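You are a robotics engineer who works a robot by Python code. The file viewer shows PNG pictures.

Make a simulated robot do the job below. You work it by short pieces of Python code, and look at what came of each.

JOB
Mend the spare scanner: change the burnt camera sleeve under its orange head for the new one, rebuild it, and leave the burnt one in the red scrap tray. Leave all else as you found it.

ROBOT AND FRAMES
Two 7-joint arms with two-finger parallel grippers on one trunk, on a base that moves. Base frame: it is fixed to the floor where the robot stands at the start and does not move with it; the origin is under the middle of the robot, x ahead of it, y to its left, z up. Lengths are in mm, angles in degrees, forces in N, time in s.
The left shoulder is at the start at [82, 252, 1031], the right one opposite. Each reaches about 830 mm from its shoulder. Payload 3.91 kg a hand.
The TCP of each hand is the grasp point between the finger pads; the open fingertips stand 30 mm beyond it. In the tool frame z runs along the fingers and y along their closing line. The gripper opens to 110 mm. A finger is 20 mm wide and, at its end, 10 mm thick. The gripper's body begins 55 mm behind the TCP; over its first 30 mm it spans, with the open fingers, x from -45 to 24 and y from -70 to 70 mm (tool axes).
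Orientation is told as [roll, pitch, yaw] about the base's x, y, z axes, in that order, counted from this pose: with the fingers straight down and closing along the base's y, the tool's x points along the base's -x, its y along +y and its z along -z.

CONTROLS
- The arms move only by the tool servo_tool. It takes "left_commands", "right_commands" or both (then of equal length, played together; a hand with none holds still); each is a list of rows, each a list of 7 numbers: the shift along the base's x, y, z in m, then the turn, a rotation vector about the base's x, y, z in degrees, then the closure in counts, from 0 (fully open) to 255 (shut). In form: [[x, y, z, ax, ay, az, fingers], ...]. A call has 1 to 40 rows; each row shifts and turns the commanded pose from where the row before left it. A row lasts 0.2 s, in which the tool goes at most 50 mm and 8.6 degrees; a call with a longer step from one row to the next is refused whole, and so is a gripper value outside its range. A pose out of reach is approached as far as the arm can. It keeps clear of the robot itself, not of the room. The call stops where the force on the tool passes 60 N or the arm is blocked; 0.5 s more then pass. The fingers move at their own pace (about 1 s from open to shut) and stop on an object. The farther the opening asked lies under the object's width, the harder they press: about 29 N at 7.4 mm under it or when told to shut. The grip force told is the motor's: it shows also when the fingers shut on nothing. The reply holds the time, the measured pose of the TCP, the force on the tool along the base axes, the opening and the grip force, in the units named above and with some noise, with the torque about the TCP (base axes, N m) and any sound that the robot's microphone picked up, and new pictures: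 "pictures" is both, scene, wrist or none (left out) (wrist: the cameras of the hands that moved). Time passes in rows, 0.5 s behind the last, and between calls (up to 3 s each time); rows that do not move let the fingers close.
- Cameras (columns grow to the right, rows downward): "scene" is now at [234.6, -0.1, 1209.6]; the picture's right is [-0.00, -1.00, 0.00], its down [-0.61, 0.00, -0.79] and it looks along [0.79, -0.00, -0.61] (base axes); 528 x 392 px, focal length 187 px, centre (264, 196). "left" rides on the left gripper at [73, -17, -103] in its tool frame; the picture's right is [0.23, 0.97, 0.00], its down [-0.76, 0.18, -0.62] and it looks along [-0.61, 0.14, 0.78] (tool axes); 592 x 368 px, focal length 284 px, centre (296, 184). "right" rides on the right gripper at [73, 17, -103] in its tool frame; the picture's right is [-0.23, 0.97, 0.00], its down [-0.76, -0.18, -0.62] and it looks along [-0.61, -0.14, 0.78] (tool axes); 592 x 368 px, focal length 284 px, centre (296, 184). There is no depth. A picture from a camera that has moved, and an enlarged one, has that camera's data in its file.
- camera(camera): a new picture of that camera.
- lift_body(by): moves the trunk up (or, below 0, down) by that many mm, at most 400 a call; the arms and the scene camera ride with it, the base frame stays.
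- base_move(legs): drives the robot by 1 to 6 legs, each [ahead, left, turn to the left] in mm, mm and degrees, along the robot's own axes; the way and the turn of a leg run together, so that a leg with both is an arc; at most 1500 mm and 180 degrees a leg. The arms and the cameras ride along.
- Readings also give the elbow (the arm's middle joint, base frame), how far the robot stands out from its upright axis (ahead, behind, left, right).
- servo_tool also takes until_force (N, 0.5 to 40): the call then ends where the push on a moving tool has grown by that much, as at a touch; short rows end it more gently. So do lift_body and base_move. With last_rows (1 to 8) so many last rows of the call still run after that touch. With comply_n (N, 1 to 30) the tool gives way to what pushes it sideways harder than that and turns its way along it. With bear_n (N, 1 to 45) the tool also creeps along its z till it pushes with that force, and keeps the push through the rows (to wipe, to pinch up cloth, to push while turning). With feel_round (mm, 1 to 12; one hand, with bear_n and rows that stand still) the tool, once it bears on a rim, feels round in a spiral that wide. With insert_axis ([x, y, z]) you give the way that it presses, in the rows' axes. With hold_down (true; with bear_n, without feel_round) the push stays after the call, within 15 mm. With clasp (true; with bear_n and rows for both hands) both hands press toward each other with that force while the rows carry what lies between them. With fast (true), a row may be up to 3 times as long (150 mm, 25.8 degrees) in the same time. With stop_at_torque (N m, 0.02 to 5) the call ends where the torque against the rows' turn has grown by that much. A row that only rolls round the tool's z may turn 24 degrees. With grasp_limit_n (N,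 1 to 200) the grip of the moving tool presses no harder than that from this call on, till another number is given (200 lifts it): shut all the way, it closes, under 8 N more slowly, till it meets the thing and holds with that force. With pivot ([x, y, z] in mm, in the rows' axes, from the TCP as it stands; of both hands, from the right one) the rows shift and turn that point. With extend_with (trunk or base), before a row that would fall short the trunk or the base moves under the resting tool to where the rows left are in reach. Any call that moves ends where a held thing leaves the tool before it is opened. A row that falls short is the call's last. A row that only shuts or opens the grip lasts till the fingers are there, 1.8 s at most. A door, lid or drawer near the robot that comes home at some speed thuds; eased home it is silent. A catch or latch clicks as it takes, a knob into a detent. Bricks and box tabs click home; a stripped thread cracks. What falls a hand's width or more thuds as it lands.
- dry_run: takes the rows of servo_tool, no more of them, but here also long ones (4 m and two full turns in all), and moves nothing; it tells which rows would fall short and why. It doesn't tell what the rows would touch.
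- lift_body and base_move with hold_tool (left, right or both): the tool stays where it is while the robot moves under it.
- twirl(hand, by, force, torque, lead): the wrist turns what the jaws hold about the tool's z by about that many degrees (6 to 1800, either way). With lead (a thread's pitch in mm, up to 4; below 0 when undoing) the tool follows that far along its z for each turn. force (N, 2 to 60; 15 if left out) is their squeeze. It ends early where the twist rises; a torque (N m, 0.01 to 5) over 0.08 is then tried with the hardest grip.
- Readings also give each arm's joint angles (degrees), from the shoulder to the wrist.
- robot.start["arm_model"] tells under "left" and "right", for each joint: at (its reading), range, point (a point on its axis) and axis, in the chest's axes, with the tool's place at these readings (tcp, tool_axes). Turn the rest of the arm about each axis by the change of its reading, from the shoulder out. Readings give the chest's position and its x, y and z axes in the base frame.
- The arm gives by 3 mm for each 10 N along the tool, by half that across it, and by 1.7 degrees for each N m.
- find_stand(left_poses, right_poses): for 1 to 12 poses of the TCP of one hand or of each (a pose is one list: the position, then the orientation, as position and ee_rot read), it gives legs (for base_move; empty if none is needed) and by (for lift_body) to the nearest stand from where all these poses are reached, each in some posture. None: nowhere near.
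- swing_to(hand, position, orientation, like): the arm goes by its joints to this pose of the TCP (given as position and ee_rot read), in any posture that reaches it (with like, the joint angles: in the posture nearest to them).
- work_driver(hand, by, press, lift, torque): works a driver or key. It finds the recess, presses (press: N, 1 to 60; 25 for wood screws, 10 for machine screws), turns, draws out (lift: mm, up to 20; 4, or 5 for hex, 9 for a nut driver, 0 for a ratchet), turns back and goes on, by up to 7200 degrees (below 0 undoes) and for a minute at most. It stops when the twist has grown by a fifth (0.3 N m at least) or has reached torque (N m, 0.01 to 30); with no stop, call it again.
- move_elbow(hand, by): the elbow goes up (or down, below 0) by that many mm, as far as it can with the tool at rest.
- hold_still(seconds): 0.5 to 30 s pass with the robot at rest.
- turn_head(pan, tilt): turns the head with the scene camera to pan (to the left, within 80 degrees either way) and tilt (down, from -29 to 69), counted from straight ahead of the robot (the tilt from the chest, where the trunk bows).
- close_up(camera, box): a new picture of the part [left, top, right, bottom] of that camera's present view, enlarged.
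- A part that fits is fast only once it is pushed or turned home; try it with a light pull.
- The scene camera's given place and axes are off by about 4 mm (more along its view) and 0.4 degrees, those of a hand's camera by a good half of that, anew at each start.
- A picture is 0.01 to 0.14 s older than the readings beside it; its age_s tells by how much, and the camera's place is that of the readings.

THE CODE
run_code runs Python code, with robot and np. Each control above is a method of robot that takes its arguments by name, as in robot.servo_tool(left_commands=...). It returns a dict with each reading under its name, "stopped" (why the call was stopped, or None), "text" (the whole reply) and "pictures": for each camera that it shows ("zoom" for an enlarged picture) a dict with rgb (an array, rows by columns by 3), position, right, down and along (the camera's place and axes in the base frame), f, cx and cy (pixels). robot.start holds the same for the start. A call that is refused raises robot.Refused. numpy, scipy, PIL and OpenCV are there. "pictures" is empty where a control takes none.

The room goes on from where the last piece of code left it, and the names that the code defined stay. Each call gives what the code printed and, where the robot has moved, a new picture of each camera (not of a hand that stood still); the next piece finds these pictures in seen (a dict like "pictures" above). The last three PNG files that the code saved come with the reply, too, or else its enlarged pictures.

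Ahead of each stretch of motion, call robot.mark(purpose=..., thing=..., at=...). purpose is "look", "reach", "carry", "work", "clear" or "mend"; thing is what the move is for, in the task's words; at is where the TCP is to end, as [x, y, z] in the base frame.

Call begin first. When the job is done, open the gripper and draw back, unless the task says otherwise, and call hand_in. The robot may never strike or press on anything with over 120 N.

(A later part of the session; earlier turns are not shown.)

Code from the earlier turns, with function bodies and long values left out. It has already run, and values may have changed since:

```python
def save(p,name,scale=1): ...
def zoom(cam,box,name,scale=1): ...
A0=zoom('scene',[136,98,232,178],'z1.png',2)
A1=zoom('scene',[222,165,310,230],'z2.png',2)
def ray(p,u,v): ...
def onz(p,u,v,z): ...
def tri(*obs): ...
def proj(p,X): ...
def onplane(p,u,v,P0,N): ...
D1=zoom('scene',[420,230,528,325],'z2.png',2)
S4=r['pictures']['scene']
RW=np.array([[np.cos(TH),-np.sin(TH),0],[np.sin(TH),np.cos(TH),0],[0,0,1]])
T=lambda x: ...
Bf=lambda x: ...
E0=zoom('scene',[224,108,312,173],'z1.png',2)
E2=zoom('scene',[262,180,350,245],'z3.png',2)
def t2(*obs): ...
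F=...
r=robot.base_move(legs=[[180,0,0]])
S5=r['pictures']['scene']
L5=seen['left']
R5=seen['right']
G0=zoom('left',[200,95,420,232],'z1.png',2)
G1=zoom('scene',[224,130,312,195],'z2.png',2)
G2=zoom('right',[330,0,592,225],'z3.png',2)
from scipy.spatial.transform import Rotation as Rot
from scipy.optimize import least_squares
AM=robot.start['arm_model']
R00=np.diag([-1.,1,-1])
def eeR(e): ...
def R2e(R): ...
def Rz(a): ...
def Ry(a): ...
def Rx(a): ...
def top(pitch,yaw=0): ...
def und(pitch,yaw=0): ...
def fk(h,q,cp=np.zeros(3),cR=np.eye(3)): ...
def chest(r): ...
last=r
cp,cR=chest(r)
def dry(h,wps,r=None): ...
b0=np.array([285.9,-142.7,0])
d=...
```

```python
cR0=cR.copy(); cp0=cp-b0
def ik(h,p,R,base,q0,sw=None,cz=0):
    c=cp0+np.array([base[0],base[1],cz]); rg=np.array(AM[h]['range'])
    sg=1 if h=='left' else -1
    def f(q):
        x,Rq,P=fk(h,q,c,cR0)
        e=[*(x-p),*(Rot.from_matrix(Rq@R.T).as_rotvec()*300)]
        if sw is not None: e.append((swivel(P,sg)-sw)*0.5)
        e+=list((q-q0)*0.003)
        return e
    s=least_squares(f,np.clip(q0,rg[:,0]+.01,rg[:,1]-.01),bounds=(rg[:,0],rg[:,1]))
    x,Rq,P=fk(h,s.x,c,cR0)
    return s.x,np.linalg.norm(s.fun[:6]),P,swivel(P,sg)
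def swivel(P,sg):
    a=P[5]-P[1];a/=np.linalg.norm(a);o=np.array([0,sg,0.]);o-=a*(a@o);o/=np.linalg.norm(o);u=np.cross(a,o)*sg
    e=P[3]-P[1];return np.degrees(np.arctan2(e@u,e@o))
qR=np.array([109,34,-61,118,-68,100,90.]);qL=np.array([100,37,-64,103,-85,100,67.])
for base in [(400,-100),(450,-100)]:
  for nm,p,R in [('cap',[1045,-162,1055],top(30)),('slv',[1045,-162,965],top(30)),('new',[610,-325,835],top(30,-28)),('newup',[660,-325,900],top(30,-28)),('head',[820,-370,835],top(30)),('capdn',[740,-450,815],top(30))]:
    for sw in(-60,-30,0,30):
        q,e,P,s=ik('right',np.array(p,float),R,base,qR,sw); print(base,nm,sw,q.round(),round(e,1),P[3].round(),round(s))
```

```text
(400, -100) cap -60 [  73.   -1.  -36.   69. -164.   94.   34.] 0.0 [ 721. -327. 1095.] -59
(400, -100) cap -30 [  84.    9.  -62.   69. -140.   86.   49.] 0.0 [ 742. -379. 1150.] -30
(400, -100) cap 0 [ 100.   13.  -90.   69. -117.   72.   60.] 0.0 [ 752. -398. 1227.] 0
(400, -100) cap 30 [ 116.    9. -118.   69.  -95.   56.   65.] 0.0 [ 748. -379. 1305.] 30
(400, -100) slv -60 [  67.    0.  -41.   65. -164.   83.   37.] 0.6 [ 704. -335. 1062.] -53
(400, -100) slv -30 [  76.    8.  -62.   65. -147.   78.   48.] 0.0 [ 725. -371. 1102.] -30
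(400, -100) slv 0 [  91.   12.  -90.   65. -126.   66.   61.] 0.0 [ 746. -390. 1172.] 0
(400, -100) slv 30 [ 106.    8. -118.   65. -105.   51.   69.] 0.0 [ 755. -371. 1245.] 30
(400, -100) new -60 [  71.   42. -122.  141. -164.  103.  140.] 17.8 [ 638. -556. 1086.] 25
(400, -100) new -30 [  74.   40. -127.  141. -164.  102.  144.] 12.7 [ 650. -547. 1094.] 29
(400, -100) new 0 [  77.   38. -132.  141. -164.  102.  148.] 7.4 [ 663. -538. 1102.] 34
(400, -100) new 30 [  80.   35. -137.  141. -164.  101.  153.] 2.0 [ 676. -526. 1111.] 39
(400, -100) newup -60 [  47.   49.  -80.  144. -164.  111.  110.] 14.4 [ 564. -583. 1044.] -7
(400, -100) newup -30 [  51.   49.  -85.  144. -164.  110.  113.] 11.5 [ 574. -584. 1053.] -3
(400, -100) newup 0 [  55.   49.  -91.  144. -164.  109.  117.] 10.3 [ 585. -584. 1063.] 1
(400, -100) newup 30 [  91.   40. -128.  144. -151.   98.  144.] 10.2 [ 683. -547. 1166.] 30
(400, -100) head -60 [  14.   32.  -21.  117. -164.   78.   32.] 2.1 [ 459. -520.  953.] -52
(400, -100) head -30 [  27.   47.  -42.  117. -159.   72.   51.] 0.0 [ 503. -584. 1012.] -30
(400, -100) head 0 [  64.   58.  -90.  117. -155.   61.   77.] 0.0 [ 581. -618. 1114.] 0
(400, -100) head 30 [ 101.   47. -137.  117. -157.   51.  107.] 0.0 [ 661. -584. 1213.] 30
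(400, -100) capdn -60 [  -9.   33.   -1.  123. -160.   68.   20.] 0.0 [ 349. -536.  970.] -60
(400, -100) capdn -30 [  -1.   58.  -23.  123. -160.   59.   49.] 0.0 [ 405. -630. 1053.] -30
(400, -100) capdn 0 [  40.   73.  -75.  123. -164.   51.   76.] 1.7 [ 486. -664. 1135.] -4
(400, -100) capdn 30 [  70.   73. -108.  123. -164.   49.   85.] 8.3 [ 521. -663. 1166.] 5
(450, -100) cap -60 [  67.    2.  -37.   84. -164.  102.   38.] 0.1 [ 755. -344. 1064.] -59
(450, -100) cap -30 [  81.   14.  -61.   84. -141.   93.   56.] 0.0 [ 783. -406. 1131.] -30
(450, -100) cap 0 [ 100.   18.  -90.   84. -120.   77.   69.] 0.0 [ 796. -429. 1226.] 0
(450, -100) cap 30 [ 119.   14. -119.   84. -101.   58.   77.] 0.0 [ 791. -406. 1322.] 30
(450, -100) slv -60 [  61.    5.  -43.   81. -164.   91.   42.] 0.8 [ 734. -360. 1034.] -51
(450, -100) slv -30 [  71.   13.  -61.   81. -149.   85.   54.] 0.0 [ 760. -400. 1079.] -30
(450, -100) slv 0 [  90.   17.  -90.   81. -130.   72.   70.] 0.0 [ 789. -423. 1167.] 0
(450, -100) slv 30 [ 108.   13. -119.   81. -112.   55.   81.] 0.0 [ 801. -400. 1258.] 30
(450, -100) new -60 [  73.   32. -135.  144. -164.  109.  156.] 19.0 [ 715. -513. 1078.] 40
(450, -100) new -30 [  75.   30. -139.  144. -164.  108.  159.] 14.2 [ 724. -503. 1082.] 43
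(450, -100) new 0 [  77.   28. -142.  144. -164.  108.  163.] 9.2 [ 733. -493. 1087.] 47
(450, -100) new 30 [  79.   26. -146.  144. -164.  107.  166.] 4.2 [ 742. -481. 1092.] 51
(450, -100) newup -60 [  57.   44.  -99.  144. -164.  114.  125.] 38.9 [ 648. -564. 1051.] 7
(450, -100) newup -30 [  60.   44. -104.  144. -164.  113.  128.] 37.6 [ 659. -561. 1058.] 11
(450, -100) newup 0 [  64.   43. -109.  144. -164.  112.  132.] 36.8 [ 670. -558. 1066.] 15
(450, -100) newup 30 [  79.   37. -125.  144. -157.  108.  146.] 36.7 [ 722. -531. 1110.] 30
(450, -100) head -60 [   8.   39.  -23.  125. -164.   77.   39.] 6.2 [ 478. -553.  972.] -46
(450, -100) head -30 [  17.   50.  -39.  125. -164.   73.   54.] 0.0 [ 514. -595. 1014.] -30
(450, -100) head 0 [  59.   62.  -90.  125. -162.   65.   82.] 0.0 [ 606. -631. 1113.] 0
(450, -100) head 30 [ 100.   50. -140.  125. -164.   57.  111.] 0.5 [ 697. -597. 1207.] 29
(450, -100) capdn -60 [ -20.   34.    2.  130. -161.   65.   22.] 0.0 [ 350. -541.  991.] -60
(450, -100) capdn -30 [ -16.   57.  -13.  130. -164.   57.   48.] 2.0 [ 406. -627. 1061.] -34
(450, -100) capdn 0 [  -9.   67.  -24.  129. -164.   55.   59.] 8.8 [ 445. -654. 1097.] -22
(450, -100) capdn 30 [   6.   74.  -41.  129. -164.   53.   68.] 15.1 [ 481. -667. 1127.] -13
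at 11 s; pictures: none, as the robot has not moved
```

```python
def ik(h,p,R,base,q0,sw=None):
    if isinstance(base,dict): c,cRr=chest(base)
    else:
        c=Rz(base[2])@cp0+np.array([base[0],base[1],0]); cRr=Rz(base[2])@cR0
    rg=np.array(AM[h]['range']); sg=1 if h=='left' else -1; p=np.array(p,float); q0=np.array(q0,float)
    def f(q):
        x,Rq,P=fk(h,q,c,cRr)
        e=[*(x-p),*(Rot.from_matrix(Rq@R.T).as_rotvec()*300)]
        if sw is not None: e.append((swivel(P,sg)-sw)*0.1)
        e+=list((q-q0)*0.003)
        return e
    s=least_squares(f,np.clip(q0,rg[:,0]+.01,rg[:,1]-.01),bounds=(rg[:,0],rg[:,1]))
    x,Rq,P=fk(h,s.x,c,cRr)
    return s.x,np.linalg.norm(s.fun[:6]),P,swivel(P,sg)
qRf=np.array([100,13,-90,69,60,-72,-120.])
def rel(W,base):
    Q=Rz(-base[2]+0.2); return [(Q@(np.array(p,float)-[base[0],base[1],0])+b0,Q@R) for p,R in W]
for base in [(400,-40,-12),(400,-60,-15),(390,-90,-12)]:
  for nm,p,R in [('cap',[1045,-162,1055],top(32)),('slv',[1050,-162,965],top(37)),('new',[615,-327,830],top(37,-28)),('newup',[650,-345,870],top(37,-28)),('head',[820,-370,835],top(32)),('capdn',[740,-450,815],top(32))]:
    for sw in(-20,20):
        q,e,P,s=ik('right',p,R,base,qRf,sw); print(base,nm,sw,q.round(),round(e,1),P[3].round(),round(s))
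  for nm,p,R in [('slv',[1045,-162,975],top(32)),('tray',[986,250,835],top(32,80)),('tray',[986,250,835],top(32,-80))]:
    for sw in(20,60):
        q,e,P,s=ik('left',p,R,base,qL,sw); print(base,'L',nm,sw,q.round(),round(e,1),P[3].round(),round(s))
  W=[([900,-220,1200],top(15,90)),([1045,-162,1130],top(32)),([1045,-162,1055],top(32)),([1045,-162,1110],top(32)),([850,-300,1080],top(32)),([740,-450,815],top(32)),([800,-380,1000],top(32)),([820,-370,835],top(32)),([740,-370,900],top(35,-10)),([650,-345,870],top(37,-28)),([615,-327,830],top(37,-28)),([650,-345,870],top(37,-28)),([850,-260,1100],top(37,-10)),([1050,-162,1110],top(37)),([1050,-162,965],top(37))]
  print(dry('right',rel(W,base))['text'][:300])
```

```text
(400, -40, -12) cap -20 [  91.    1.  -72.   57.   50.  -74. -138.] 0.0 [ 694. -340. 1183.] -20
(400, -40, -12) cap 20 [ 109.    1. -109.   57.   81.  -56. -129.] 0.0 [ 697. -340. 1269.] 20
(400, -40, -12) slv -20 [  82.    1.  -74.   55.   39.  -62. -134.] 0.0 [ 680. -335. 1130.] -20
(400, -40, -12) slv 20 [  99.    0. -111.   55.   66.  -47. -120.] 0.0 [ 698. -335. 1211.] 20
(400, -40, -12) new -20 [ 27.  53. -74. 136. -10. -90. -85.] 0.0 [ 379. -547. 1025.] -20
(400, -40, -12) new 20 [  79.   43. -134.  136.    3.  -93.  -47.] 0.0 [ 547. -547. 1120.] 20
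(400, -40, -12) newup -20 [ 35.  55. -71. 139.  -0. -92. -88.] 0.0 [ 402. -562. 1046.] -20
(400, -40, -12) newup 20 [  91.   46. -134.  139.   11.  -88.  -50.] 0.0 [ 553. -562. 1171.] 20
(400, -40, -12) head -20 [  53.   49.  -70.  106.   30.  -58. -129.] 0.0 [ 480. -553. 1064.] -20
(400, -40, -12) head 20 [  97.   44. -128.  106.   28.  -41.  -91.] 0.0 [ 572. -553. 1196.] 20
(400, -40, -12) capdn -20 [  39.   65.  -63.  112.   29.  -46. -131.] 0.0 [ 394. -593. 1097.] -20
(400, -40, -12) capdn 20 [ 103.   56. -145.  112.   10.  -33.  -80.] 0.0 [ 511. -593. 1218.] 20
(400, -40, -12) L slv 20 [  99.   -2. -105.   50. -115.   64.   75.] 0.0 [ 786.   93. 1209.] 20
(400, -40, -12) L slv 60 [ 112.  -11. -141.   50.  -81.   47.   78.] 0.0 [ 770.   55. 1270.] 60
(400, -40, -12) L tray 20 [  87.   38. -109.   71. -118.   81.  137.] 0.0 [ 770.  326. 1155.] 20
(400, -40, -12) L tray 60 [ 105.   26. -147.   71.  -93.   61.  142.] 0.0 [ 799.  269. 1225.] 54
(400, -40, -12) L tray 20 [  87.   55. -112.   65.  -42.   44.  -86.] 0.0 [ 722.  411. 1172.] 20
(400, -40, -12) L tray 60 [ 103.   47. -147.   65.   -6.   39. -106.] 0.0 [ 754.  378. 1217.] 45
right hand would fall short: row 10, 11, 12 (row 10: joint 3, 5 at its end (1 is at the shoulder); short by 34.0 mm and 6.0 degrees; another posture of the arm reaches the last pose; with extend_with the robot looks for a place from which the rows are in reach)
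(400, -60, -15) cap -20 [  92.   -7.  -73.   49.   50.  -71. -140.] 0.0 [ 685. -328. 1191.] -20
(400, -60, -15) cap 20 [ 108.   -7. -108.   49.   83.  -56. -133.] 0.0 [ 688. -328. 1262.] 20
(400, -60, -15) slv -20 [  83.   -7.  -75.   47.   40.  -60. -136.] 0.0 [ 673. -323. 1138.] -20
(400, -60, -15) slv 20 [  98.   -8. -111.   47.   70.  -46. -125.] 0.0 [ 687. -323. 1204.] 20
(400, -60, -15) new -20 [ 33.  48. -80. 134. -10. -93. -85.] 0.0 [ 383. -552. 1011.] -20
(400, -60, -15) new 20 [  79.   37. -132.  134.    6.  -94.  -48.] 0.0 [ 547. -551. 1112.] 20
(400, -60, -15) newup -20 [ 41.  49. -77. 137.   1. -95. -88.] 0.0 [ 409. -566. 1033.] -20
(400, -60, -15) newup 20 [  90.   40. -131.  137.   14.  -90.  -50.] 0.0 [ 554. -566. 1162.] 20
(400, -60, -15) head -20 [  57.   43.  -74.  104.   30.  -60. -128.] 0.0 [ 483. -559. 1058.] -20
(400, -60, -15) head 20 [  96.   38. -127.  104.   30.  -43.  -92.] 0.0 [ 572. -559. 1190.] 20
(400, -60, -15) capdn -20 [  47.   60.  -70.  111.   29.  -49. -130.] 0.0 [ 396. -604. 1087.] -20
(400, -60, -15) capdn 20 [ 101.   50. -141.  111.   13.  -36.  -82.] 0.0 [ 510. -604. 1210.] 20
(400, -60, -15) L slv 20 [ 100.    7. -105.   61. -118.   66.   80.] 0.0 [ 809.  104. 1215.] 20
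(400, -60, -15) L slv 60 [ 116.   -4. -141.   61.  -86.   46.   85.] 0.0 [ 791.   55. 1292.] 60
(400, -60, -15) L tray 20 [  86.   45. -109.   76. -119.   80.  137.] 0.0 [ 773.  325. 1160.] 20
(400, -60, -15) L tray 60 [ 106.   34. -147.   76.  -97.   61.  144.] 0.0 [ 805.  269. 1230.] 52
(400, -60, -15) L tray 20 [  86.   61. -112.   66.  -41.   45.  -89.] 0.0 [ 723.  402. 1176.] 20
(400, -60, -15) L tray 60 [ 103.   53. -147.   66.   -8.   39. -107.] 0.0 [ 755.  371. 1218.] 43
right hand would fall short: row 11 (row 11: joint 3, 5 at its end (1 is at the shoulder); short by 20.0 mm and 1.0 degrees; another posture of the arm reaches the last pose; with extend_with the robot looks for a place from which the rows are in reach)
(390, -90, -12) cap -20 [  93.   -8.  -73.   45.   49.  -71. -138.] 0.0 [ 689. -334. 1194.] -20
(390, -90, -12) cap 20 [ 108.   -8. -108.   45.   83.  -57. -131.] 0.0 [ 691. -334. 1259.] 20
(390, -90, -12) slv -20 [  83.   -9.  -75.   43.   39.  -60. -135.] 0.0 [ 677. -329. 1141.] -20
(390, -90, -12) slv 20 [  97.   -9. -110.   43.   69.  -48. -124.] 0.0 [ 690. -329. 1200.] 20
(390, -90, -12) new -20 [ 30.  43. -78. 133. -12. -98. -86.] 0.0 [ 398. -559.  989.] -20
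(390, -90, -12) new 20 [  74.   35. -126.  133.    7.  -99.  -48.] 0.0 [ 562. -559. 1088.] 20
(390, -90, -12) newup -20 [  38.   45.  -76.  136.   -2. -100.  -87.] 0.0 [ 429. -576. 1012.] -20
(390, -90, -12) newup 20 [  85.   38. -126.  136.   16.  -95.  -49.] 0.0 [ 575. -576. 1140.] 20
(390, -90, -12) head -20 [  55.   42.  -72.  105.   27.  -63. -125.] 0.0 [ 497. -578. 1049.] -20
(390, -90, -12) head 20 [  94.   38. -124.  105.   30.  -47.  -90.] 0.0 [ 587. -578. 1182.] 20
(390, -90, -12) capdn -20 [  42.   59.  -67.  114.   24.  -53. -126.] 0.0 [ 408. -629. 1076.] -20
(390, -90, -12) capdn 20 [  98.   51. -138.  114.   13.  -41.  -81.] 0.0 [ 525. -629. 1200.] 20
(390, -90, -12) L slv 20 [ 100.    7. -106.   60. -116.   63.   77.] 0.0 [ 790.   93. 1216.] 20
(390, -90, -12) L slv 60 [ 115.   -4. -142.   60.  -84.   43.   81.] 0.0 [ 774.   44. 1291.] 60
(390, -90, -12) L tray 20 [  87.   42. -110.   69. -118.   77.  132.] 0.0 [ 751.  297. 1159.] 20
(390, -90, -12) L tray 60 [ 104.   31. -147.   69.  -94.   59.  137.] 0.0 [ 781.  247. 1222.] 52
(390, -90, -12) L tray 20 [  85.   55. -111.   55.  -37.   51.  -95.] 0.0 [ 711.  361. 1165.] 20
(390, -90, -12) L tray 60 [ 100.   48. -147.   55.   -2.   47. -111.] 0.0 [ 740.  332. 1203.] 47
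every row is in reach
at 11 s; pictures: scene
```

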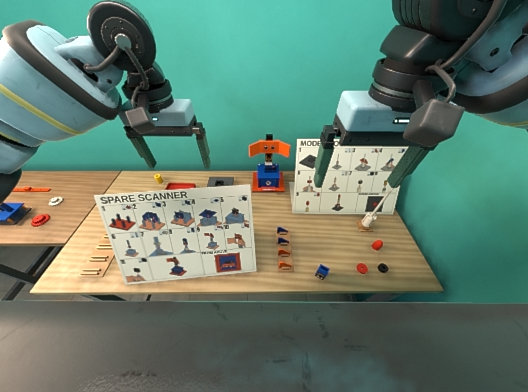

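```python
base=(395,-85,-12)
q0=np.array(last['right_joint angles'])
c=Rz(base[2])@cp0+np.array([base[0],base[1],0]); cRr=Rz(base[2])@cR0
for tgt in ([990,-180,1160],[1020,-170,1140]):
    q1,e,P,s=ik('right',tgt,top(32),base,qRf,0); print(q1,e)
    a=fk('right',q0,c,cRr)[0]; b=np.array(tgt); u=(b-a)/np.linalg.norm(b-a)
    for f in np.linspace(0,1,11):
        x,R,P=fk('right',q0+(q1-q0)*f,c,cRr); d=x-a
        print(x.round(),P[5].round(),round(np.linalg.norm(d-u*(d@u))))
print(fk('left',last['left_joint angles'],c,cRr)[2][5])
```

```text
[ 110.9    6.   -88.2   71.3   71.   -76.5 -124.1] 4.297052208072679e-05
[ 692. -296. 1237.] [ 692. -295. 1427.] 0
[ 677. -216. 1249.] [ 717. -284. 1422.] 81
[ 672. -147. 1290.] [ 742. -272. 1414.] 158
[ 693.  -94. 1347.] [ 765. -260. 1405.] 225
[ 746.  -62. 1399.] [ 787. -247. 1395.] 274
[ 824.  -51. 1428.] [ 807. -235. 1384.] 296
[ 910.  -59. 1420.] [ 827. -223. 1371.] 283
[ 983.  -82. 1374.] [ 844. -211. 1359.] 234
[1025. -114. 1303.] [ 861. -200. 1346.] 159
[1026. -149. 1224.] [ 876. -190. 1333.] 75
[ 990. -180. 1160.] [ 889. -180. 1321.] 0
[ 108.7    0.4  -88.7   60.2   70.3  -73.1 -129.1] 0.00010797696948646863
[ 692. -296. 1237.] [ 692. -295. 1427.] 0
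[ 681. -215. 1249.] [ 723. -283. 1421.] 81
[ 682. -144. 1290.] [ 752. -270. 1413.] 159
[ 709.  -90. 1346.] [ 780. -256. 1402.] 226
[ 768.  -57. 1396.] [ 806. -243. 1390.] 276
[ 852.  -46. 1421.] [ 830. -229. 1375.] 298
[ 941.  -55. 1408.] [ 852. -216. 1360.] 284
[1015.  -79. 1359.] [ 872. -203. 1345.] 235
[1056. -111. 1286.] [ 890. -192. 1330.] 161
[1057. -143. 1206.] [ 906. -180. 1315.] 76
[1020. -170. 1140.] [ 919. -170. 1301.] 0
[ 864.8    7.8 1375.7]
at 11 s; pictures: none, as the robot has not moved
```

```python
import time
t0=time.time()
for base in [(390,-90,-12),(400,-90,-12),(410,-90,-12),(380,-90,-12),(390,-110,-12),(400,-110,-12),(410,-110,-12),(410,-90,-16),(420,-90,-16),(430,-90,-16),(380,-130,-6),(390,-130,-6),(370,-130,-6),(370,-160,0),(355,-160,0)]:
    W=[([900,-220,1200],top(15,90)),([1045,-162,1130],top(32)),([1045,-162,1055],top(32)),([1045,-162,1110],top(32)),([850,-300,1080],top(32)),([760,-450,815],top(32)),([800,-380,1000],top(32)),([820,-370,835],top(32)),([740,-370,900],top(35,-10)),([650,-345,870],top(37,-28)),([615,-327,830],top(37,-28)),([650,-345,870],top(37,-28)),([850,-260,1100],top(37,-10)),([1050,-162,1110],top(37)),([1050,-162,965],top(37))]
    q=ik('right',[1050,-162,965],top(37),base,qR,0)[0]; ql=ik('left',[1045,-162,975],top(32),base,qL,20)[0]
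    qn,e,P,s=ik('right',[615,-327,830],top(37,-28),base,qR,70)
    print(base,round(q[3]),round(ql[3]),qn.round(),round(e,1),dry('right',rel(W,base))['text'][:130])
print(time.time()-t0)
```

```text
(390, -90, -12) 43 60 [  92.   17. -147.  133. -161.   93.  157.] 0.1 every row is in reach
(400, -90, -12) 49 63 [  91.   18. -147.  134. -162.   95.  158.] 0.1 every row is in reach
(410, -90, -12) 53 66 [  89.   18. -147.  135. -163.   97.  158.] 0.1 every row is in reach
(380, -90, -12) 36 56 [  94.   17. -147.  132. -160.   91.  157.] 0.1 every row is in reach
(390, -110, -12) 39 64 [  93.   11. -147.  132. -156.   94.  161.] 0.1 every row is in reach
(400, -110, -12) 45 67 [  92.   12. -147.  133. -157.   96.  162.] 0.1 every row is in reach
(410, -110, -12) 50 70 [  90.   12. -147.  134. -158.   98.  162.] 0.1 every row is in reach
(410, -90, -16) 45 73 [  92.   15. -147.  134. -162.   94.  156.] 0.1 every row is in reach
(420, -90, -16) 50 75 [  90.   16. -147.  135. -163.   96.  156.] 0.1 every row is in reach
(430, -90, -16) 55 78 [  89.   16. -147.  136. -164.   98.  156.] 1.8 every row is in reach
(380, -130, -6) 44 54 [  93.    9. -147.  132. -152.   96.  168.] 0.0 every row is in reach
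(390, -130, -6) 49 58 [  91.   10. -147.  133. -153.   98.  169.] 0.0 every row is in reach
(370, -130, -6) 38 49 [  94.    9. -147.  132. -151.   94.  167.] 0.0 every row is in reach
(370, -160, 0) 46 43 [  91.    9. -144.  132. -147.   99.  172.] 0.0 every row is in reach
(355, -160, 0) 37 32 [  93.    8. -145.  130. -146.   95.  172.] 0.0 every row is in reach
6.734490633010864
at 11 s; pictures: scene
```

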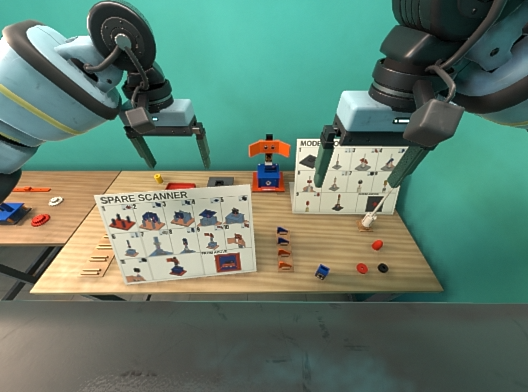

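```python
robot.mark(purpose='reach',thing='black cap of the spare scanner',at=[float(v) for v in Bf([708,-315,1236])])
last=r=robot.base_move(legs=[[112,32,-9.2]])
print(r['text'])
print(T([*r['robot x, y, heading'][:2],0]))
S6=r['pictures']['scene']; save(S6,'z1.png',2)
```

```text
time_s: 12.4
left_position: [766.3, 401.0, 1185.0]
left_ee_rot: [-0.1, -0.1, 18.7]
left_force: [0.1, -0.6, 1.4]
left_moment: [0.0, -0.02, 0.02]
left_opening: 110.2
left_finger_force: 0.0
left_joint angles: [100.8, 37.1, -63.8, 102.9, -85.5, 114.7, -113.4]
left_elbow: [557.4, 583.3, 1243.3]
right_position: [772.3, 50.9, 1237.7]
right_ee_rot: [0.0, 0.0, 18.7]
right_force: [-0.8, -0.4, -0.1]
right_moment: [-0.02, -0.02, -0.02]
right_opening: 109.8
right_finger_force: 0.0
right_joint angles: [109.1, 34.2, -61.5, 118.1, -68.4, 115.2, -89.8]
right_elbow: [836.0, -215.0, 1286.5]
trunk travel left (down, up): [-492.0, 22.0]
robot x, y, heading: [409.1, 76.9, 18.9]
stands out: [490.0, 280.0, 507.0, 492.0]
chest position: [410.2, 80.4, 1244.1]
chest axes: [[0.9244, 0.3138, -0.217], [-0.3214, 0.9469, 0.0001], [0.2056, 0.0697, 0.9762]]
head pan, tilt: [-0.1, 48.1]
[ 397.7 -122.8    0. ]
at 12 s; pictures: scene, right, left, z1.png
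```

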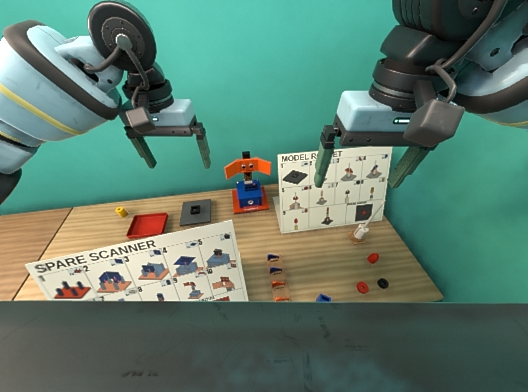

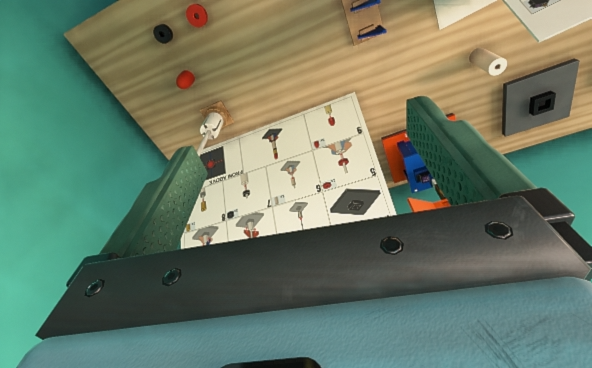

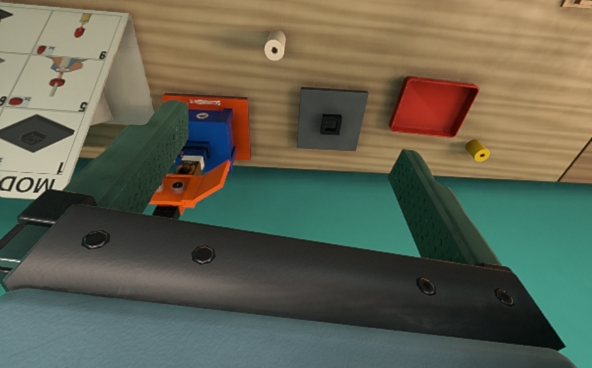

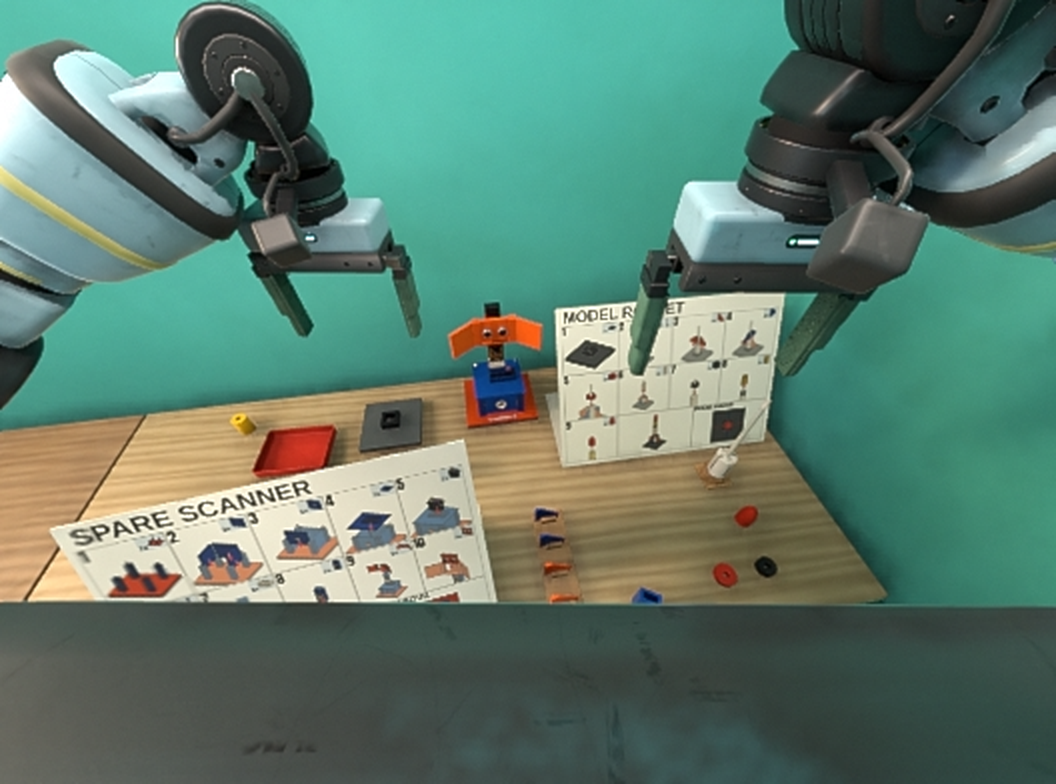

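```python
L6=seen['left'];R6=seen['right']
H0=zoom('scene',[203,149,291,214],'z1.png',2)
H1=zoom('left',[120,85,330,225],'z2.png',2)
H2=zoom('left',[370,65,530,170],'z3.png',2)
```

```text
at 12 s; pictures: z1.png, z2.png, z3.png
```

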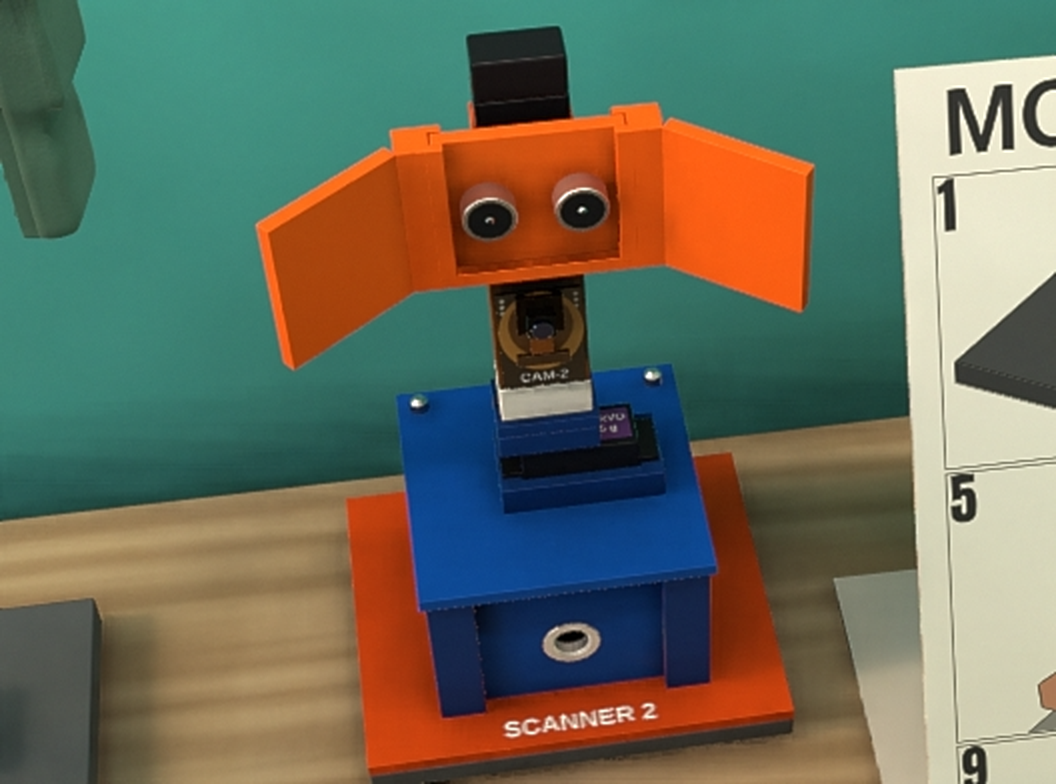

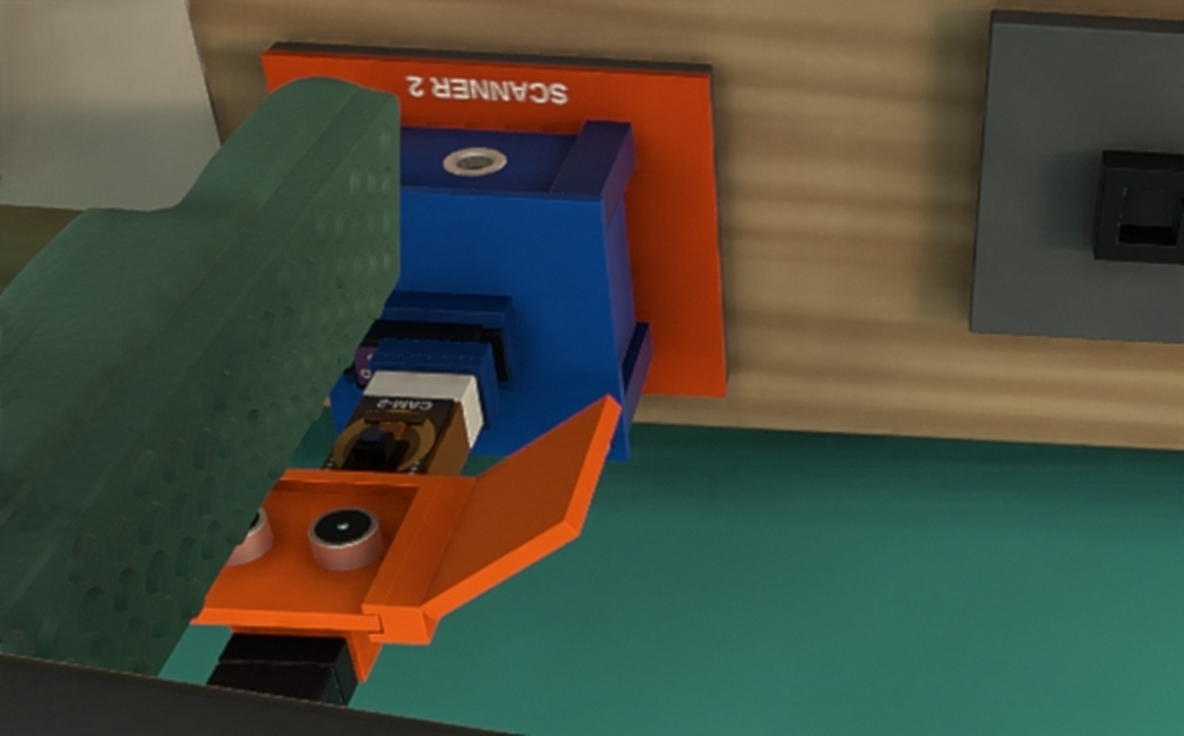

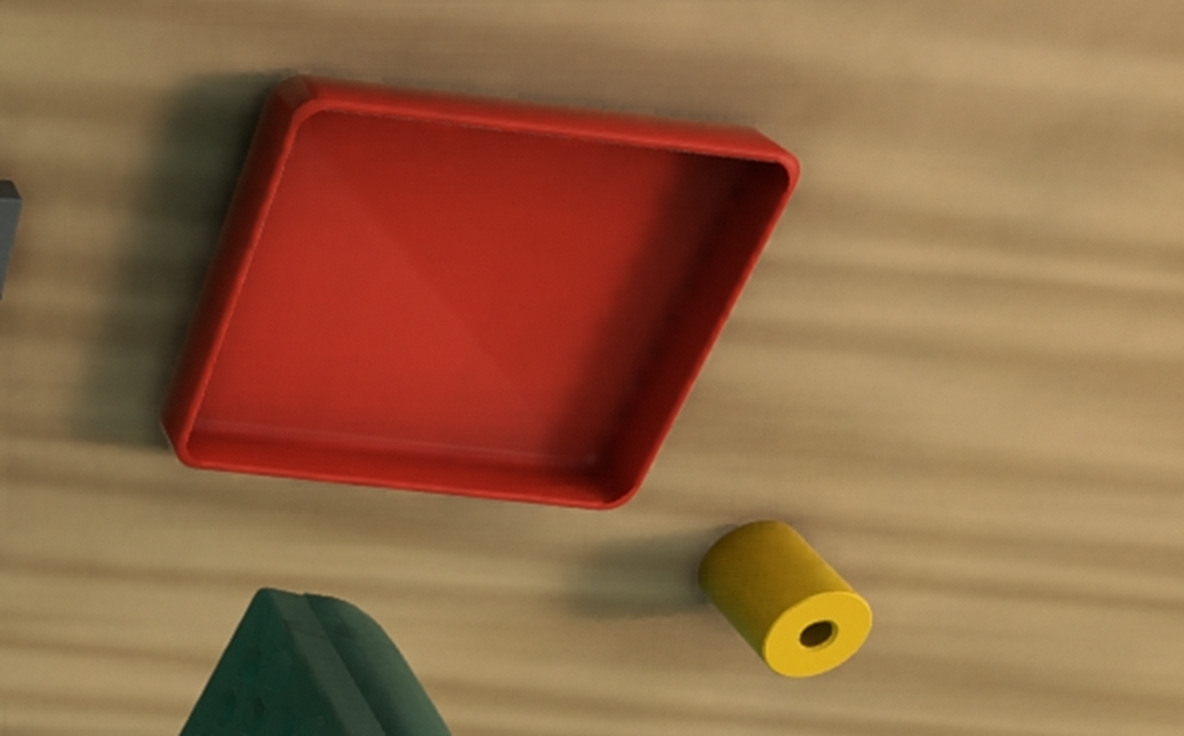

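```python
from scipy.interpolate import PchipInterpolator
from scipy.spatial.transform import Slerp
GR={'left':0,'right':0}
cnt=lambda mm: float(np.clip(255*(1-mm/110),0,255))
def pose(h,r=None):
    r=r or last; return T(r[h+'_position']),RW.T@eeR(r[h+'_ee_rot'])
def plan(h,wps,g=None,v=40,w=8,n=None,start=None):
    p0,R0_=start or pose(h)
    P=np.array([p0]+[np.array(p,float) for p,_ in wps]); Rs=Rot.from_matrix([R0_]+[R for _,R in wps])
    d=[max(np.linalg.norm(P[i+1]-P[i])/v,np.degrees((Rs[i+1]*Rs[i].inv()).magnitude())/w,1e-3) for i in range(len(wps))]
    s=np.r_[0,np.cumsum(d)]; fp=PchipInterpolator(s,P); fr=Slerp(s,Rs)
    N=n or int(np.ceil(s[-1]))+ (2 if s[-1]>2 else 1)
    while True:
        vel=np.minimum(np.minimum(np.arange(1,N+1),np.arange(N,0,-1))/3,1); u=np.r_[0,np.cumsum(vel)];u=np.minimum(u/u[-1]*s[-1],s[-1])
        X=fp(u);Q=fr(u);rows=[]
        g1=GR[h] if g is None else g
        for i in range(N):
            rows.append([float(a) for a in (*(Bf(X[i+1]-X[i])/1000),*Bf((Q[i+1]*Q[i].inv()).as_rotvec(degrees=True)),g1)])
        a=np.array(rows)
        if n or (np.linalg.norm(a[:,:3],axis=1).max()<0.0495 and np.linalg.norm(a[:,3:6],axis=1).max()<8.5): return rows
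        N+=1
def show(r,hs=('right',)):
    print('t',r['time_s'],'stopped',r['stopped'])
    for h in hs:
        p,R=pose(h,r); print(h,p,'ypr',Rot.from_matrix(R@(Rz(180)@R00).T).as_euler('yxz',degrees=True).round(2).tolist(),'F',T(r[h+'_force']),'M',T(r[h+'_moment']).round(2).tolist(),'open',r[h+'_opening'],r[h+'_finger_force'],'q',r[h+'_joint angles'],'elb',T(r[h+'_elbow']))
    known=set(robot.start.keys())
    for k in r:
        if k not in known: print('  ',k,r[k])
def go(h,wps,g=None,v=40,w=8,check=True,**kw):
    global last
    rows=plan(h,wps,g,v,w)
    if check:
        d=robot.dry_run(**{h+'_commands':rows})['text']
        if not d.startswith('every row'): print('DRY',d); return None
    last=robot.servo_tool(**{h+'_commands':rows},**kw)
    if g is not None: GR[h]=g
    show(last,(h,)); return last
def mark(purpose,thing,at): robot.mark(purpose=purpose,thing=thing,at=[round(float(v),1) for v in Bf(at)])
WR=[([860,-255,1195],Ry(-16)@Rz(-95)@R00),([1035,-162,1115],top(32))]
WL=[([930,55,1170],Ry(-16)@Rz(86)@R00),([1005,70,1140],top(32))]
rl=plan('left',WL,cnt(56)); rr=plan('right',WR,cnt(52),n=len(rl))
print(len(rl)); d=robot.dry_run(left_commands=rl,right_commands=rr)['text']; print(d)
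if d.startswith('every'):
    mark('reach','black cap of the spare scanner',[1035,-162,1115])
    last=robot.servo_tool(left_commands=rl,right_commands=rr); GR={'left':cnt(56),'right':cnt(52)}
    show(last,('left','right')); print(last['chest position'])
```

```text
26
every row is in reach
t 18.1 stopped None
left [1004.1   70.1 1139.7] ypr [-32.2, -0.17, -0.01] F [ 0.4 -0.7  0. ] M [0.0, 0.01, 0.03] open 55.6 0.0 q [101.0, 49.4, -77.5, 101.4, -116.5, 85.0, 59.7] elb [ 735.8  316.8 1239.9]
right [1035.3 -161.9 1114.9] ypr [-31.9, 0.08, -0.05] F [0.4 0.3 0.4] M [0.0, 0.0, -0.02] open 51.6 0.1 q [105.2, -3.0, -87.5, 55.9, -114.0, 73.1, 52.8] elb [ 709.9 -379.7 1256.3]
   left joints allow a turn about the tool's z of [230.0, -140.0]
   right joints allow a turn about the tool's z of [140.0, -220.0]
[410.4, 80.8, 1244.5]
at 18 s; pictures: scene, right, left
```

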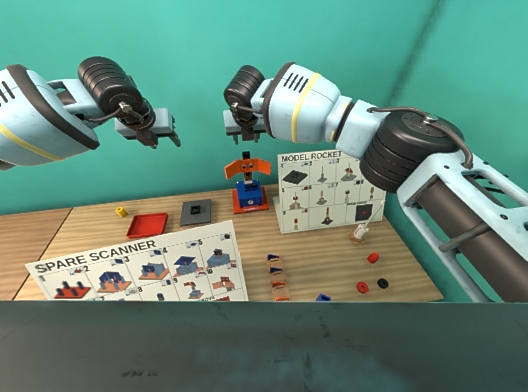

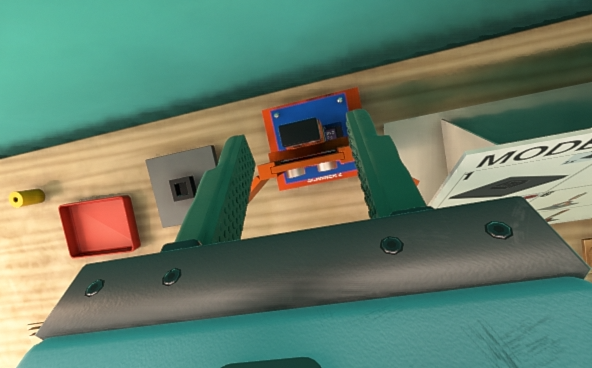

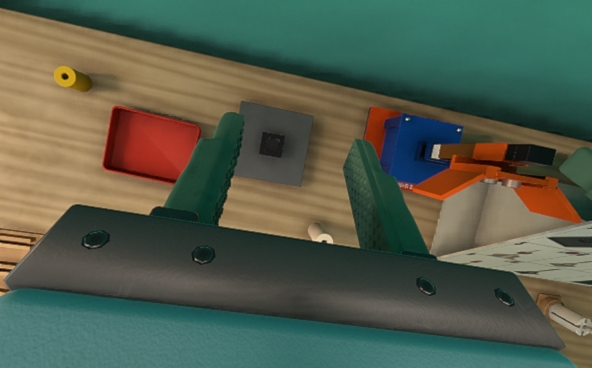

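```python
def zoom(cam,box,name,scale=2,gam=1):
    p=robot.close_up(camera=cam,box=[int(b) for b in box])['pictures']['zoom']
    q=dict(p); q['rgb']=(255*(np.asarray(p['rgb'])/255.)**gam); save(q,name,scale); p['r']=last; p['cam']=cam; return p
R7=seen['right'];L7=seen['left']
I0=zoom('right',[215,85,395,197],'z1.png',2,0.6)
I1=zoom('left',[392,100,592,224],'z2.png',2,0.6)
I2=zoom('scene',[203,125,291,190],'z3.png',2,0.7)
print(T(I0['position']),T(I1['position']))
```

```text
[1041.9 -180.2 1237.8] [1010.4   86.3 1265.7]
at 18 s; pictures: z1.png, z2.png, z3.png
```

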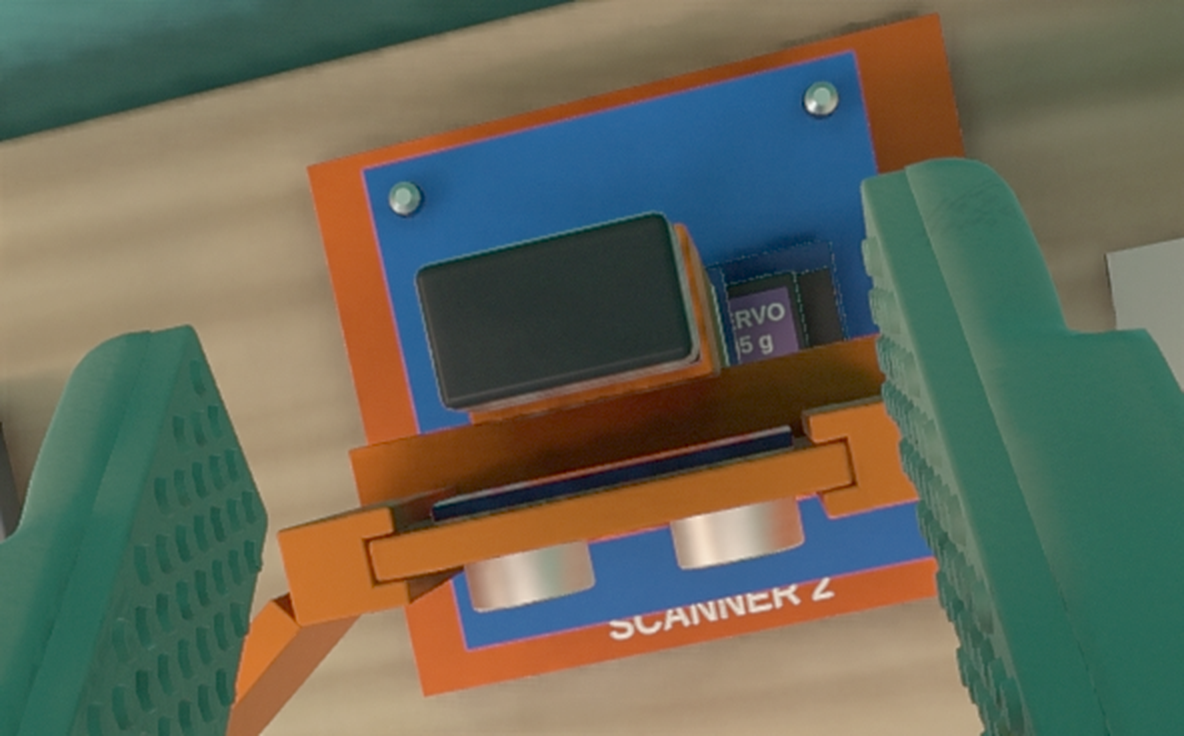

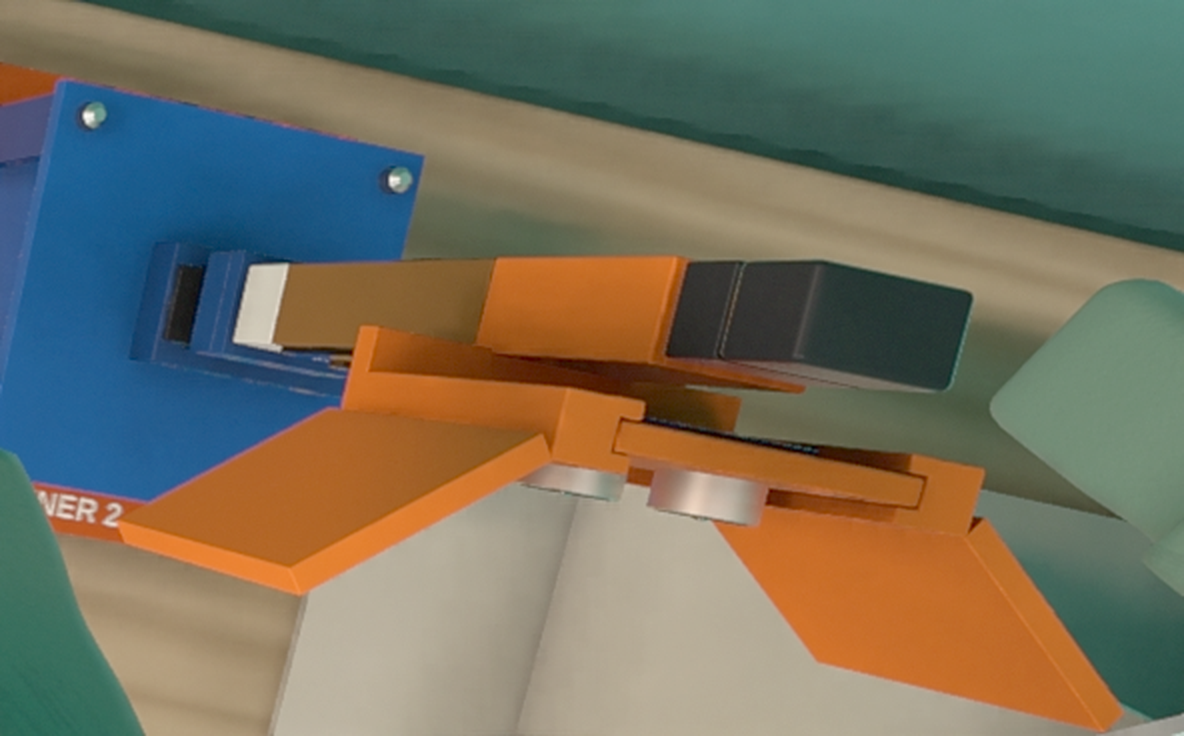

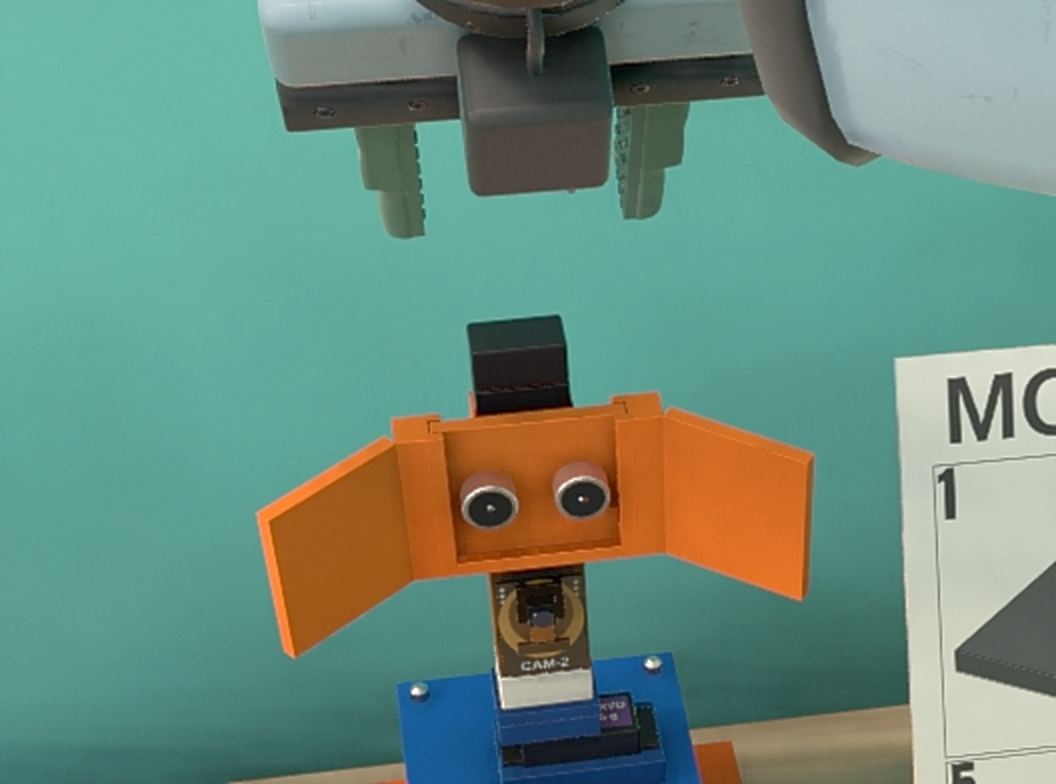

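```python
for p in (A0,A1,D1,E0,E2,G1,H0,I2,S4,S5,S6): p['cam']='scene'
for p in (G0,H1,H2,I1,L5,L6,L7): p['cam']='left'
for p in (G2,I0,R5,R6,R7): p['cam']='right'
OB={k:list(v) for k,v in F.items()}
def add(p,**kw):
    for k,(u,v) in kw.items(): OB.setdefault(k,[]).append((p,u,v))
add(G1,eyeL=(501,216),eyeR=(585,216),wingLtop=(299,190),wingRtop=(797,188),capTFL=(501,76),capTFR=(588,76),lidFR=(672,577),lidFL=(401,578),lidBL=(403,407),lidBR=(655,406),screwL=(421,413),screwR=(635,412),colTL=(494,394),colTR=(578,394),colBR=(577,423),baseFR=(725,752),plBL=(347,506),plBR=(702,505),plFL=(338,733),plFR=(728,731))
add(H0,eyeL=(489,220),eyeR=(582,210),wingLtop=(257,226),wingRtop=(814,164),capTFL=(470,66),capTFR=(566,56),lidFR=(716,566),lidFL=(419,602),lidBL=(397,395),lidBR=(672,364),screwL=(418,402),screwR=(652,375),colTL=(501,391),colTR=(592,381),colBR=(593,410),baseFR=(791,730),plBL=(347,499),plBR=(733,453),plFL=(370,769),plFR=(794,712),frBL=(389,129),frBR=(659,102))
add(I0,lidBL=(363,168),lidBR=(855,52),lidFL=(467,650),screwL=(404,198),screwR=(821,99),plBL=(306,166),plBR=(939,12),plFL=(425,696),capTBL=(414,269),capTBR=(668,209),capTFL=(442,408),capTFR=(698,357),frBL=(277,532),frFL=(298,627),boardL1=(368,542),boardR1=(847,441))
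add(I1,lidBL=(63,80),lidBR=(424,156),screwL=(92,115),screwR=(398,180),capTBL=(823,260),capTBR=(975,291),capTFL=(800,360),capTFR=(952,391),frBL=(567,388),frFL=(549,463),frBR=(984,468),boardL1=(621,420),boardR1=(926,479),wingLtop=(293,568),wingRtop=(1122,713),colTL=(273,349),colBL=(234,343))
add(H1,plFL=(713,72),plFR=(262,56),plBL=(724,397),lidFL=(601,200),lidBL=(625,461),eyeL=(343,526),colTL=(460,402),colBL=(471,376),frBL=(430,644),frFL=(423,607),wingLtop=(580,533))
add(G2,plFR=(402,595),plFL=(612,555),sTBL=(165,116),sTBR=(105,98),sTFL=(175,77),sTFR=(115,60))
def camcorr(p,x):
    M=np.array([p['right'],p['down'],p['along']],float).T
    U,_,Vt=np.linalg.svd(M);M=U@Vt
    M2=M@Rot.from_rotvec(np.radians(x[3:6])).as_matrix()
    q=dict(p);q['position']=np.array(p['position'])+M@x[:3];q['right'],q['down'],q['along']=M2.T;return q
CAL={c:np.zeros(6) for c in('scene','left','right')}
def ba(extra=None,verbose=True):
    keys=[k for k in OB if len(OB[k])>1]
    X0=np.array([tri(*[(p,u/2,v/2) for p,u,v in OB[k]])[0] for k in keys])
    pics={id(p):p for k in keys for p,_,_ in OB[k]}
    cams=list(CAL)
    def f(z,det=False):
        C={c:z[6*i:6*i+6] for i,c in enumerate(cams)};X=z[18:].reshape(-1,3)
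        Q={i:camcorr(p,C[p['cam']]) for i,p in pics.items()};e=[];D={}
        for k,x in zip(keys,X):
            for p,u,v in OB[k]:
                q=Q[id(p)];dist=(x-q['position'])@q['along'];mm=(proj(q,x)-[u/2,v/2])*dist/q['f']
                e+=list(mm/(0.2+dist*0.0008));D.setdefault(k,[]).append(round(float(np.linalg.norm(mm)),1))
        for c in cams:
            s=1 if c=='scene' else .6
            e+=list(C[c]/(np.array([3,3,6,.35,.35,.35])*s))
        if extra: e+=list(extra(C))
        return D if det else np.array(e)
    s=least_squares(f,np.r_[np.concatenate([CAL[c] for c in cams]),X0.ravel()],loss='soft_l1',f_scale=2,x_scale='jac',max_nfev=30)
    D=f(s.x,True)
    for i,c in enumerate(cams): CAL[c]=s.x[6*i:6*i+6]; print(c,CAL[c].round(2).tolist())
    PT={k:T(x) for k,x in zip(keys,s.x[18:].reshape(-1,3))}
    if verbose:
        for k in keys: print(k,PT[k],D[k])
    return PT
PT=ba()
```

```text
scene [-2.68, 2.72, -4.05, -0.19, 0.04, -0.29]
left [-0.5, -2.62, -1.18, 0.19, -0.02, 0.09]
right [-1.01, 0.27, -2.37, 0.25, -0.08, 0.06]
eyeL [1023.6 -146.3 1003.4] [0.3, 0.0, 0.4, 0.2, 0.2, 0.1]
eyeR [1023.3 -173.3 1003.6] [0.2, 0.5, 0.2, 0.2, 0.2]
wingLtop [1003.8  -83.2 1025.4] [0.7, 0.4, 0.6, 0.2, 0.5, 0.1, 0.5]
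wingRtop [1006.2 -237.8 1026.1] [0.7, 0.1, 0.3, 0.1, 0.1]
wingRbot [1002.6 -236.2  974.6] [0.7, 0.9]
capTFL [1049.5 -145.9 1039.5] [0.4, 1.2, 0.5, 1.1, 1.0, 0.3, 0.2]
capTFR [1049.7 -173.4 1039.2] [0.3, 1.6, 0.1, 0.8, 0.5, 0.3, 0.3]
baseFR [ 993.4 -235.8  783. ] [1.3, 2.7, 0.5, 1.2, 0.9]
lidFR [1007.3 -209.9  860.6] [0.2, 0.8, 0.9, 0.6, 0.3]
screwL [1098.9 -116.3  862.4] [0.4, 0.1, 0.3, 0.1, 0.1, 0.2, 0.4]
screwR [1100.  -200.7  862.9] [1.4, 0.8, 0.3, 0.2, 0.2, 0.1, 0.2]
colTL [1047.2 -144.7  912.8] [0.8, 3.4, 0.2, 0.1, 0.4, 0.5, 1.0]
colTR [1048.9 -174.8  911.5] [0.4, 0.3, 0.7, 0.3, 0.3]
colBR [1046.6 -174.8  900.4] [0.6, 0.3, 0.2, 0.4, 0.1]
sTBL [ 632.6 -319.9  841.4] [0.5, 0.1, 0.4]
sTBR [ 618.7 -346.2  840.4] [0.1, 0.5, 0.3]
sTFL [ 617.6 -311.   841. ] [0.3, 0.5, 0.3]
sTFR [ 604.4 -337.3  839.4] [0.3, 0.2, 0.1]
sBFR [ 604.  -336.9  778.9] [0.2, 0.2]
sBFL [ 616.  -310.5  781.7] [0.3, 0.4]
lidFL [1006.4 -110.3  859.3] [0.8, 0.6, 0.0, 0.7]
lidBL [1106.8 -108.8  859.1] [0.2, 0.4, 0.1, 0.8, 0.7]
lidBR [1108.1 -209.   859.3] [0.1, 0.1, 0.2, 0.2]
plBL [1121.3  -83.3  794.5] [0.3, 0.4, 0.2, 0.5]
plBR [1123.7 -233.9  794.2] [0.4, 0.4, 0.0]
plFL [990.8 -85.2 792.4] [0.8, 1.2, 0.4, 2.4, 0.4]
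plFR [ 995.4 -236.3  790.7] [0.3, 0.3, 0.1, 0.3]
frBL [1039.8 -121.1 1026.1] [0.4, 0.1, 0.2, 0.3]
frBR [1041.2 -198.6 1025.9] [0.1, 0.0]
capTBL [1064.7 -145.6 1039.3] [0.0, 0.0]
capTBR [1065.4 -173.3 1038.6] [0.1, 0.1]
frFL [1028.1 -121.3 1026. ] [0.3, 0.4, 0.1]
boardL1 [1036.6 -131.6 1026.1] [0.0, 0.0]
boardR1 [1037.5 -187.9 1026.5] [0.0, 0.0]
colBL [1048.1 -145.1  898.4] [0.3, 0.5]
at 18 s; pictures: none, as the robot has not moved
```

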